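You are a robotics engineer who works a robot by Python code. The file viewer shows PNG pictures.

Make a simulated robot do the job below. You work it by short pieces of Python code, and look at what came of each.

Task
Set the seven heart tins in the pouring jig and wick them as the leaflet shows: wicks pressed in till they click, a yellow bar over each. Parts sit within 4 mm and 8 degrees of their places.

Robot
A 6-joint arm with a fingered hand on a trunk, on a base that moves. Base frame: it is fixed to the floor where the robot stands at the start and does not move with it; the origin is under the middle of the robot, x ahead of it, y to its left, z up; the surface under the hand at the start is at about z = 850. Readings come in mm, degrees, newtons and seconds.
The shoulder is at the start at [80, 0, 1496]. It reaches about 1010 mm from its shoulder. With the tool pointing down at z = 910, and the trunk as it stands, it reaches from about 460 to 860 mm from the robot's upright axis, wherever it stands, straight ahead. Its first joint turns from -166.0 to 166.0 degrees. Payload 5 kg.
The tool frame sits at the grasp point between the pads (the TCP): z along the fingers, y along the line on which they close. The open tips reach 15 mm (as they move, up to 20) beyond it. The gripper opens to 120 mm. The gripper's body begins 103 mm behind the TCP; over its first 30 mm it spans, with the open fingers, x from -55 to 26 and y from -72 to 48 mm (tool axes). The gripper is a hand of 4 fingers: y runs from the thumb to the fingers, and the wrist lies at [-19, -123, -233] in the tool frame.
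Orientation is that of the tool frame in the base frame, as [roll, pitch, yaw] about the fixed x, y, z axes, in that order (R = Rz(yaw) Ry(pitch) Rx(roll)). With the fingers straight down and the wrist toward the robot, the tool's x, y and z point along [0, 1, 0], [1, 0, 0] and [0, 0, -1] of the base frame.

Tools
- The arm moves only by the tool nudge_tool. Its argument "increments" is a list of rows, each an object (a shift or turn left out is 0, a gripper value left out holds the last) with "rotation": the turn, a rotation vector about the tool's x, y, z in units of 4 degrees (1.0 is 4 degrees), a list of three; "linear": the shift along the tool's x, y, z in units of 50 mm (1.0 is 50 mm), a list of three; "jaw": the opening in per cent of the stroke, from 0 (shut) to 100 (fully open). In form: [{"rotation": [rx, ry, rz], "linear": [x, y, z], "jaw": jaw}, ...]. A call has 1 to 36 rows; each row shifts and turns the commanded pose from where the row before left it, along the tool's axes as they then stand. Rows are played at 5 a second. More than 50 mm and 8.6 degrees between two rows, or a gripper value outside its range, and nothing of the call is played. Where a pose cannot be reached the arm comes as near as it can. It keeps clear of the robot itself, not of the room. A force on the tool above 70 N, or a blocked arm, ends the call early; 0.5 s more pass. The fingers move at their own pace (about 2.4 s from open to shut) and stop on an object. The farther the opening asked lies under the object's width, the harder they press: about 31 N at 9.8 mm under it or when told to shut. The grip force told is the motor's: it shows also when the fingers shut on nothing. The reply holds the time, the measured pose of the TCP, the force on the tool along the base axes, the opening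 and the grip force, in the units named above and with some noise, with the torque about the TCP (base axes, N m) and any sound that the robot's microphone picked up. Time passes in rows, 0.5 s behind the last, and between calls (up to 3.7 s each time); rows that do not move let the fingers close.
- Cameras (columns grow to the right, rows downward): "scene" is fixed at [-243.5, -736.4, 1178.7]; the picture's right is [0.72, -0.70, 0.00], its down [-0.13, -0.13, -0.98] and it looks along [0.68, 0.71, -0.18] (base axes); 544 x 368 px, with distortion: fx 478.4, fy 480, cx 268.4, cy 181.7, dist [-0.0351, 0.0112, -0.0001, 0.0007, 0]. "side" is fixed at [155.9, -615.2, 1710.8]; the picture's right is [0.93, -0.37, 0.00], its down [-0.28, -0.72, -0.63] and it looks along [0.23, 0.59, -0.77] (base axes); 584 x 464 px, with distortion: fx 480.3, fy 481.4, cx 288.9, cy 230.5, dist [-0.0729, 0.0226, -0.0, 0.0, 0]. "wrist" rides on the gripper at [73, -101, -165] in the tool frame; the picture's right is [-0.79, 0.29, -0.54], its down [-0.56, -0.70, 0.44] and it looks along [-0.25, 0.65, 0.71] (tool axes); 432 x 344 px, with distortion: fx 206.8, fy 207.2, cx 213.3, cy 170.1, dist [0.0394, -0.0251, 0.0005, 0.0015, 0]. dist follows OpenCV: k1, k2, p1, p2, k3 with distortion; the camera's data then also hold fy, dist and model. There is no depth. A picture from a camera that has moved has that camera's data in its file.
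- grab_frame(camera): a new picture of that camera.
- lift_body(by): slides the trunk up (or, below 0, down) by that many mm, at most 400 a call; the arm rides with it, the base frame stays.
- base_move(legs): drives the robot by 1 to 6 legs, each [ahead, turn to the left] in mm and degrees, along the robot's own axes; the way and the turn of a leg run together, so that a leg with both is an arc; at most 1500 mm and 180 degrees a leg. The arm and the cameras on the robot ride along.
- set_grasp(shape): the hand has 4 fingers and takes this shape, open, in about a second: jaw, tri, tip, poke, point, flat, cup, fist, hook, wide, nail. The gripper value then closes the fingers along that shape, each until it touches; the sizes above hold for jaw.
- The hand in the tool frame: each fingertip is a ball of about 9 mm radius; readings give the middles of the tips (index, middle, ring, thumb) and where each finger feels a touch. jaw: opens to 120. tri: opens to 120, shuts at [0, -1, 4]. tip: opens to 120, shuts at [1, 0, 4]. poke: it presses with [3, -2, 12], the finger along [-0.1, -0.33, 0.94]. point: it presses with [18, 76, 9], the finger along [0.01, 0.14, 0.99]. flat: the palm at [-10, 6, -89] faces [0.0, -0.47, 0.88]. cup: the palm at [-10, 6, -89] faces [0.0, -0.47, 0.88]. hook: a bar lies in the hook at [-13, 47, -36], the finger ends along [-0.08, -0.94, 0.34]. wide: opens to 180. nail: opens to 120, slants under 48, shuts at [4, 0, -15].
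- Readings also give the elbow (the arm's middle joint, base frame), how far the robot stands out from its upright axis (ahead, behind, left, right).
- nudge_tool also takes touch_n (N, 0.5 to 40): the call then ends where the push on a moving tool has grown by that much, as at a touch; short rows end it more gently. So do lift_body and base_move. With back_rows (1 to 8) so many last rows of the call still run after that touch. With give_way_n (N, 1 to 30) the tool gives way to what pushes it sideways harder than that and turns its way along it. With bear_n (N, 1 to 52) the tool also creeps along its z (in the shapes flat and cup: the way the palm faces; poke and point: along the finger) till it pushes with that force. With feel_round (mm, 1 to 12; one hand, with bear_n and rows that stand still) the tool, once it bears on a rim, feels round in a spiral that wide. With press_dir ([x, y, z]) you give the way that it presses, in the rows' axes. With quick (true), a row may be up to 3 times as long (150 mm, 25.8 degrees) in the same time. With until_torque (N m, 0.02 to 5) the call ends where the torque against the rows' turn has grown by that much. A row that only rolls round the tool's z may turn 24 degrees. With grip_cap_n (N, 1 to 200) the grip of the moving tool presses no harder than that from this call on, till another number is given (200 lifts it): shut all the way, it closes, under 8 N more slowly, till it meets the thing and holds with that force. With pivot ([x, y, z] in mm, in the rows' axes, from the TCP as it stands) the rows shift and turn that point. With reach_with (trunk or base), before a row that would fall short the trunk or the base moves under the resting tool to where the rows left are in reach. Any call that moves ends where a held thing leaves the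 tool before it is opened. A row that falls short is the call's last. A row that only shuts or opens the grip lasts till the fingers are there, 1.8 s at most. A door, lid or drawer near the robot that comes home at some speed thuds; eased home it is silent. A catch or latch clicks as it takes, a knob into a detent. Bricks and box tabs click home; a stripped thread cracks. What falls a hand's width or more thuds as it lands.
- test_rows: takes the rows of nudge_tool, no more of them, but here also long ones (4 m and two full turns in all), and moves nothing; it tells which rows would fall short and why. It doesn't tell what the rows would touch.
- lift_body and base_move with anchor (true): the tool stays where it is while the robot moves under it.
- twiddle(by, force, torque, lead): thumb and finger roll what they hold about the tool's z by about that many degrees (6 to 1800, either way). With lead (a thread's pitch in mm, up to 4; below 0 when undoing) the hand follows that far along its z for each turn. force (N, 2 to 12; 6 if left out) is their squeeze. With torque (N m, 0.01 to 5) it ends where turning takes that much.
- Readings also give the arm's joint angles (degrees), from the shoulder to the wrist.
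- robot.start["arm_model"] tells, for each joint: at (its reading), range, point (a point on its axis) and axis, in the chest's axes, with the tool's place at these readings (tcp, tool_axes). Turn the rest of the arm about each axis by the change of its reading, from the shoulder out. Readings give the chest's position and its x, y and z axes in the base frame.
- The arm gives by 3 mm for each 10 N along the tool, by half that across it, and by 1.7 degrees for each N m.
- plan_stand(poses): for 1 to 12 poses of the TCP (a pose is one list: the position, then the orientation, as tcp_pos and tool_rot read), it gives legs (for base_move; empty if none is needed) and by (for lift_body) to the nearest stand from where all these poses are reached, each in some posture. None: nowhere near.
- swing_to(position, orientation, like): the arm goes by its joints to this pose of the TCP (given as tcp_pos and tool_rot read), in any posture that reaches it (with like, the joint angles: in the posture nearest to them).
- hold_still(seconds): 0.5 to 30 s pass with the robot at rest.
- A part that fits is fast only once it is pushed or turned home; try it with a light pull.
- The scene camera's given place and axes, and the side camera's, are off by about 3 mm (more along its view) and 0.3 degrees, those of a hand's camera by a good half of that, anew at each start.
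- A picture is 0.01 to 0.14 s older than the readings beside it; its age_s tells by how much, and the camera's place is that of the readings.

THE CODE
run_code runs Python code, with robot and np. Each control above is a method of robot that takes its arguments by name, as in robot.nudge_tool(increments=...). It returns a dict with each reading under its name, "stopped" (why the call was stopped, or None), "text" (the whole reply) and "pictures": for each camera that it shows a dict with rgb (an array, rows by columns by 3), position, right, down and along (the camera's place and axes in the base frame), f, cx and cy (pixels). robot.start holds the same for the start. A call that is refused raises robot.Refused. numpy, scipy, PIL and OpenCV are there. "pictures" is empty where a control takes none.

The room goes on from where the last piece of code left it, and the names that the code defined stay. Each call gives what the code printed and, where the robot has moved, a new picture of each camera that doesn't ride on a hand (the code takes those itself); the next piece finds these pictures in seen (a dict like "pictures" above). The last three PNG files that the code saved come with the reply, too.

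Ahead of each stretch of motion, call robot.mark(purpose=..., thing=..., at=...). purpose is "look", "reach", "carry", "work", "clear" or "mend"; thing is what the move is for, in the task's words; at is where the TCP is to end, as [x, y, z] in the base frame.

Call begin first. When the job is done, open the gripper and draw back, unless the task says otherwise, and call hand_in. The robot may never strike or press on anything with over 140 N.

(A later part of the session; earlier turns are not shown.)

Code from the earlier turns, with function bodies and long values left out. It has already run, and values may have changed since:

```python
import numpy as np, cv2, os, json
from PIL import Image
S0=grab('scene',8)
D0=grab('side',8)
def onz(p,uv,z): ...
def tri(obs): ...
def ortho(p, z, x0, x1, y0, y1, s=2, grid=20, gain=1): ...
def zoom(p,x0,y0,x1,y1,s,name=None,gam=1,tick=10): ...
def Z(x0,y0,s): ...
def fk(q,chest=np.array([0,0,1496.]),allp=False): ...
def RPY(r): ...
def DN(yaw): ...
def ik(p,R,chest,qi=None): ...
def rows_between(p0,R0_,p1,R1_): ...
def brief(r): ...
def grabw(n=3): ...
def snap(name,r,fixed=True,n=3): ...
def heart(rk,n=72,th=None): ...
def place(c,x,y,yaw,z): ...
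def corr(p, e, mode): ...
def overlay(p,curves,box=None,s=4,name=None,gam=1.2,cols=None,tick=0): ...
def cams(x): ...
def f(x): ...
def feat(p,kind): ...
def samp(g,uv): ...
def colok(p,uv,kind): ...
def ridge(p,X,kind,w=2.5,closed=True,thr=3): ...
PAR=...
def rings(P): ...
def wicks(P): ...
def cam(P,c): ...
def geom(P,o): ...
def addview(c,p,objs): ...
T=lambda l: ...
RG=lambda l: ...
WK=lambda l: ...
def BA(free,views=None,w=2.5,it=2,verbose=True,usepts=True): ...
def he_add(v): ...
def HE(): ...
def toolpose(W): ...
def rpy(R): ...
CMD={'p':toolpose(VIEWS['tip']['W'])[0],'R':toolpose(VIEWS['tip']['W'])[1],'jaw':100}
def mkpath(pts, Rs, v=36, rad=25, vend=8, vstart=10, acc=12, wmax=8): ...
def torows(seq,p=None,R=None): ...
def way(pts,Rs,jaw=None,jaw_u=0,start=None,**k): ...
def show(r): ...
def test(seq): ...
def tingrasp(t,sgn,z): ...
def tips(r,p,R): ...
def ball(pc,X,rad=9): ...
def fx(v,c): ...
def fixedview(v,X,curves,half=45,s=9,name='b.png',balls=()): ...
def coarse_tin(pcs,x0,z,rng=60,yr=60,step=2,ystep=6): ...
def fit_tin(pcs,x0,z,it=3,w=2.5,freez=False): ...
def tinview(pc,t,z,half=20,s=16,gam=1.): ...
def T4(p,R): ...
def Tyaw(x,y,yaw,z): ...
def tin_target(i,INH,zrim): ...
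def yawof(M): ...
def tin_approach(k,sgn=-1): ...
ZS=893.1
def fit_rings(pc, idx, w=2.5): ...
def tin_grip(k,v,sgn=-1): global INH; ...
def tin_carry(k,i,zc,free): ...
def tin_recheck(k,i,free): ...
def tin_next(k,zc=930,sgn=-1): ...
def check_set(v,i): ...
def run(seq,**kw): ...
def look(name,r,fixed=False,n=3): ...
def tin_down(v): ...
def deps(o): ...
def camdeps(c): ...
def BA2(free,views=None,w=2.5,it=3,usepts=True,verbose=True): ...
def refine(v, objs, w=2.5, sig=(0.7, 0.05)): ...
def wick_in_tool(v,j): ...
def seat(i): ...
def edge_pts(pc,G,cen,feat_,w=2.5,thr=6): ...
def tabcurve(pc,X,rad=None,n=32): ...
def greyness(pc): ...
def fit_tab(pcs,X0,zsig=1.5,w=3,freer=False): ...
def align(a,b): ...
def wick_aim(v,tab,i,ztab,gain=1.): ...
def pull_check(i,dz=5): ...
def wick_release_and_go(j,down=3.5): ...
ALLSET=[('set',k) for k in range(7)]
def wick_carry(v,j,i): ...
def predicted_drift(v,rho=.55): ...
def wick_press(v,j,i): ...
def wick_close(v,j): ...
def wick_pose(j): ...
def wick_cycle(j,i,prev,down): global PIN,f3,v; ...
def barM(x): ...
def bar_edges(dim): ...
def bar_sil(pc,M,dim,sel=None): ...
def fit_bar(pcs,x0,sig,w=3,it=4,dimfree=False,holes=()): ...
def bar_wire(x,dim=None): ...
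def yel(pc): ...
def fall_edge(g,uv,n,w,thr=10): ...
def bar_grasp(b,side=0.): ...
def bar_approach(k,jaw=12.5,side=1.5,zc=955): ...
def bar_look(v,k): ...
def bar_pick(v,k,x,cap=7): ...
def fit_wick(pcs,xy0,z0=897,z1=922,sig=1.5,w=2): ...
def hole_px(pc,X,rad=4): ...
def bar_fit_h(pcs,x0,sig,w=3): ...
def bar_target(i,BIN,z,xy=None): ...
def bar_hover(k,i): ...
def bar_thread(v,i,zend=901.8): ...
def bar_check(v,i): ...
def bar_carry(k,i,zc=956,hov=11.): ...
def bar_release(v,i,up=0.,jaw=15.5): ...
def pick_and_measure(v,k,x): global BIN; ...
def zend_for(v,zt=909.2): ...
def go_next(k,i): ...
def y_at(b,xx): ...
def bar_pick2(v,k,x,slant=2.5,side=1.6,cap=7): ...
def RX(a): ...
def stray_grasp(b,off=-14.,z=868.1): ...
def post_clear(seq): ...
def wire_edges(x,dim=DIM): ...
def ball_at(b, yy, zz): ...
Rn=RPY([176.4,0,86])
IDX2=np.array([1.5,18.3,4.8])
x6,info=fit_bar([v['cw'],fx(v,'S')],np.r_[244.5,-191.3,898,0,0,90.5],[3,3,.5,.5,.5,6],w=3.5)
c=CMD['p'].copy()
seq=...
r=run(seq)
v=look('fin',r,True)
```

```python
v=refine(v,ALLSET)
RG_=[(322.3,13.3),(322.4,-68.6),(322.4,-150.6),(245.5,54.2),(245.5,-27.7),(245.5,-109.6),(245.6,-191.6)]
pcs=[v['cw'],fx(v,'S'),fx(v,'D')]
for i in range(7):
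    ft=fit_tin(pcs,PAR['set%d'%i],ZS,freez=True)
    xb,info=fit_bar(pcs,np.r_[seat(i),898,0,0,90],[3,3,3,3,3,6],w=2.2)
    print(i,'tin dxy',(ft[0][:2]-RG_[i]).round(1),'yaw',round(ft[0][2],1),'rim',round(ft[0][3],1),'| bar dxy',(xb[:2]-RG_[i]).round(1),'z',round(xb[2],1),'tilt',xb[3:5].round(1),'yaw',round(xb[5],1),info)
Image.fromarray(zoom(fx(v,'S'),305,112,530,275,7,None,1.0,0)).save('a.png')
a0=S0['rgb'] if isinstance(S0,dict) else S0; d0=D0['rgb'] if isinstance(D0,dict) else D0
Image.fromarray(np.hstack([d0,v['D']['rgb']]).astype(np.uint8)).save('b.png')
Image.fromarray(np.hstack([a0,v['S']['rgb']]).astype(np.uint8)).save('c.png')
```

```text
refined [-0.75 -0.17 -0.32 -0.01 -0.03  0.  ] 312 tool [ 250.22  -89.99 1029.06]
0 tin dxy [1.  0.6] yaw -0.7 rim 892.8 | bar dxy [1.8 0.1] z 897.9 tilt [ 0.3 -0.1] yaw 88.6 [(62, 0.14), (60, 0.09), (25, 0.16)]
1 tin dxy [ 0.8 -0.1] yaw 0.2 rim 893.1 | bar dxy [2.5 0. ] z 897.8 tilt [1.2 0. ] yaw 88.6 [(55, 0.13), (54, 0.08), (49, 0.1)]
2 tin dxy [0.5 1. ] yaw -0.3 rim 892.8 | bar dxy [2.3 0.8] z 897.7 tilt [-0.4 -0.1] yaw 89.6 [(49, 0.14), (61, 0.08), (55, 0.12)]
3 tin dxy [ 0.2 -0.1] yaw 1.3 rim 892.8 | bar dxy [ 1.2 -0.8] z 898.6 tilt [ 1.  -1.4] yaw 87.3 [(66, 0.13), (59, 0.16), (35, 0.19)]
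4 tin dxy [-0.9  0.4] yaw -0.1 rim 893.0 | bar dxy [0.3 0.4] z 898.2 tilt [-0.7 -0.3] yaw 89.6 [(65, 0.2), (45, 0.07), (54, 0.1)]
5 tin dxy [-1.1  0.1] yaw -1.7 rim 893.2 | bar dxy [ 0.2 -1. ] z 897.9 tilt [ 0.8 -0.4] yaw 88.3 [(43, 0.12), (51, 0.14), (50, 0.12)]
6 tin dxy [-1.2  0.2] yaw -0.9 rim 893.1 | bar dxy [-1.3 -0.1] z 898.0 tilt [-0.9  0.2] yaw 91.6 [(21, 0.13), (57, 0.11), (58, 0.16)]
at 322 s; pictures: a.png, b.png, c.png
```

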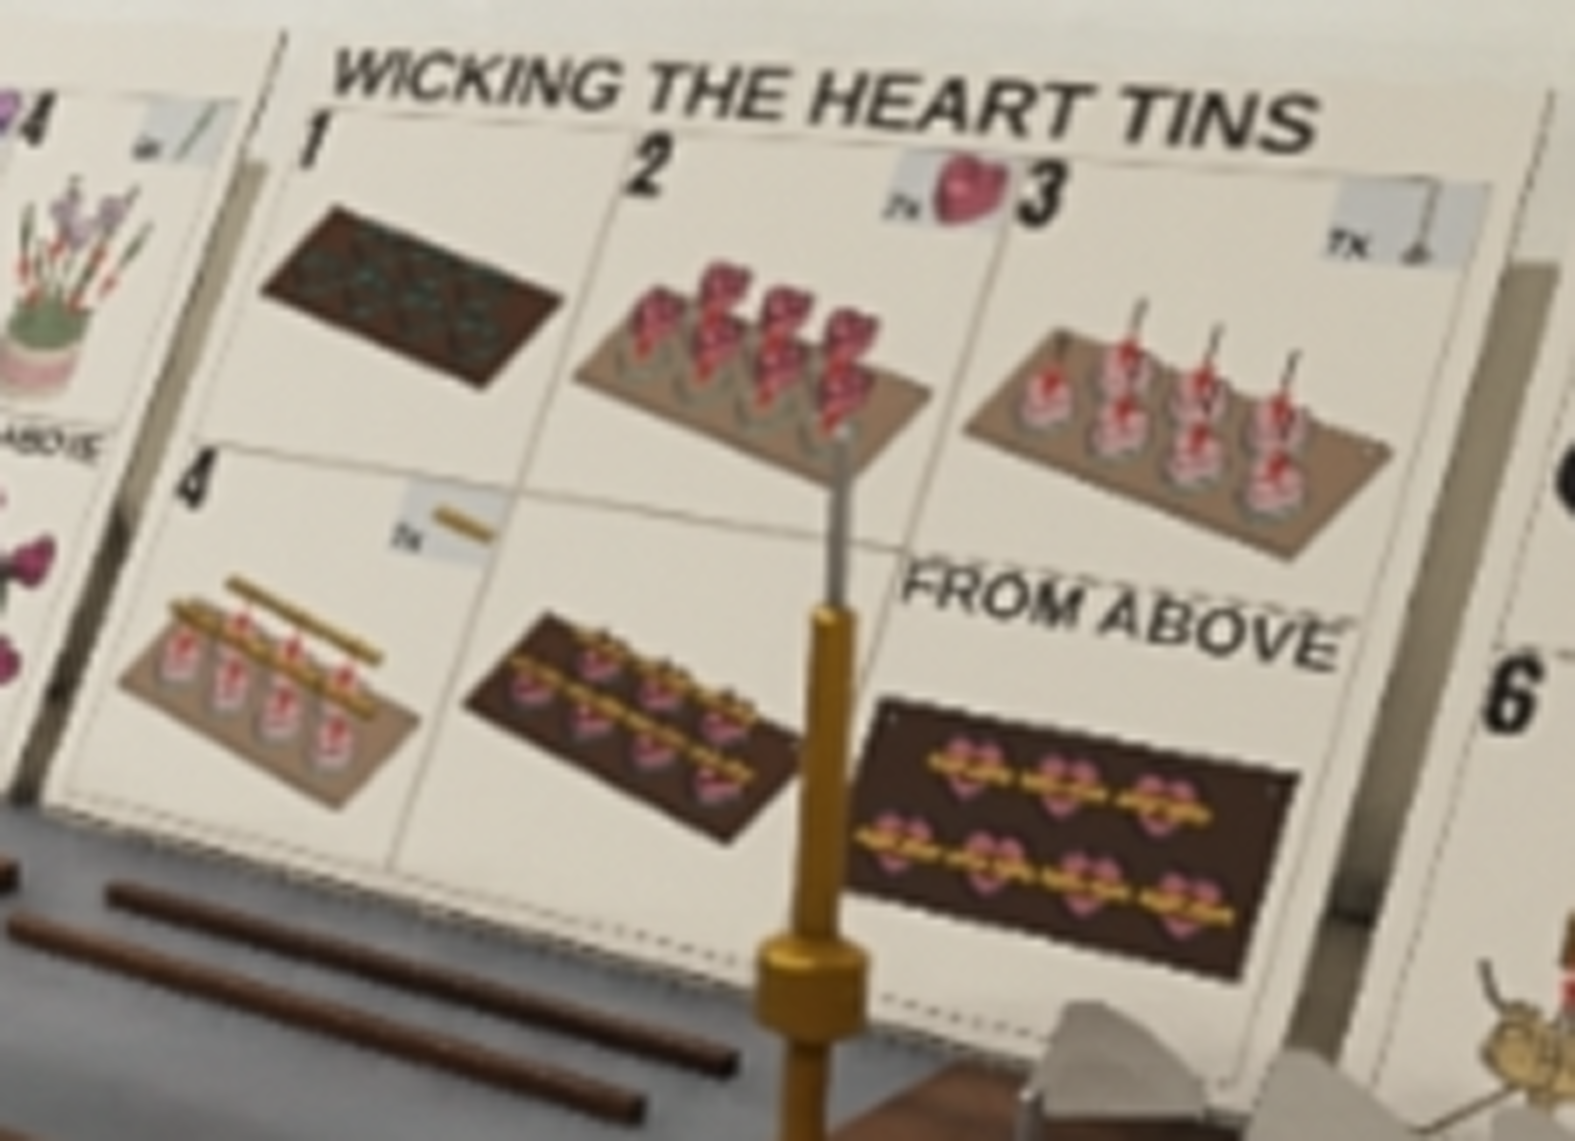

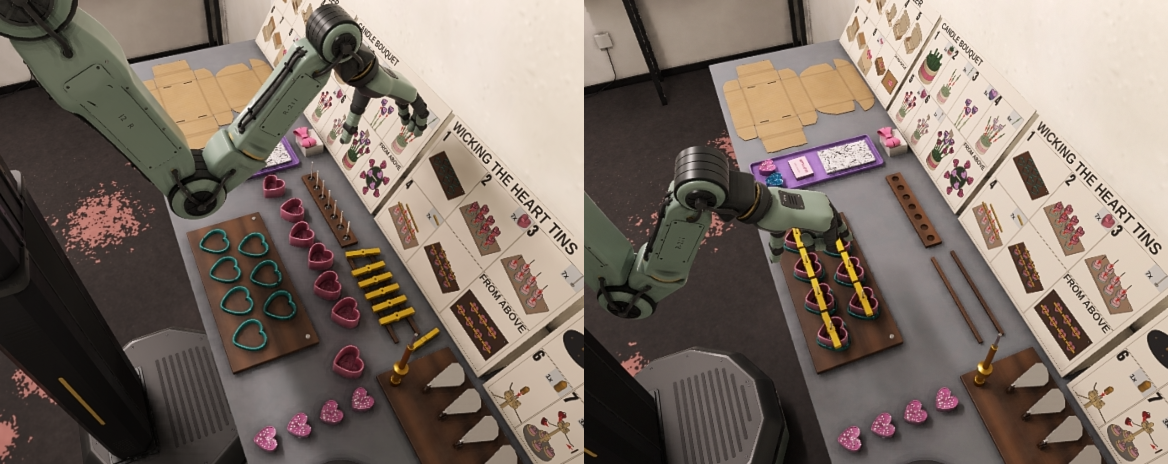

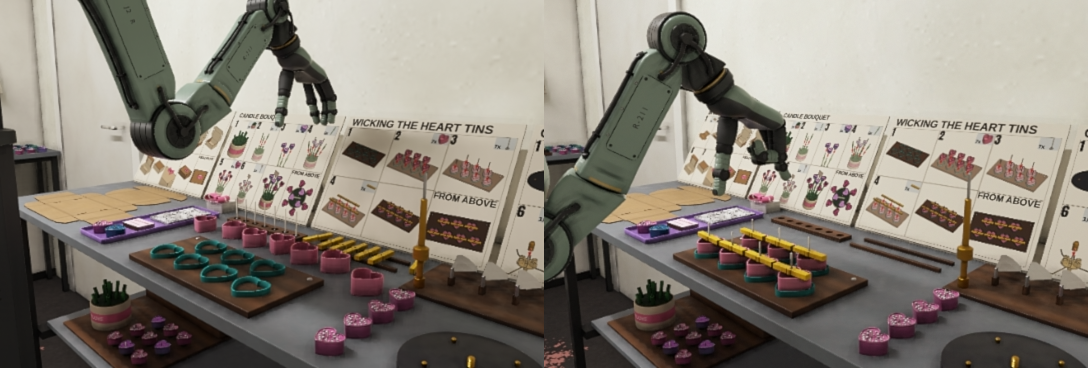

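Request:
hand_in()

```text
Handed in.
```

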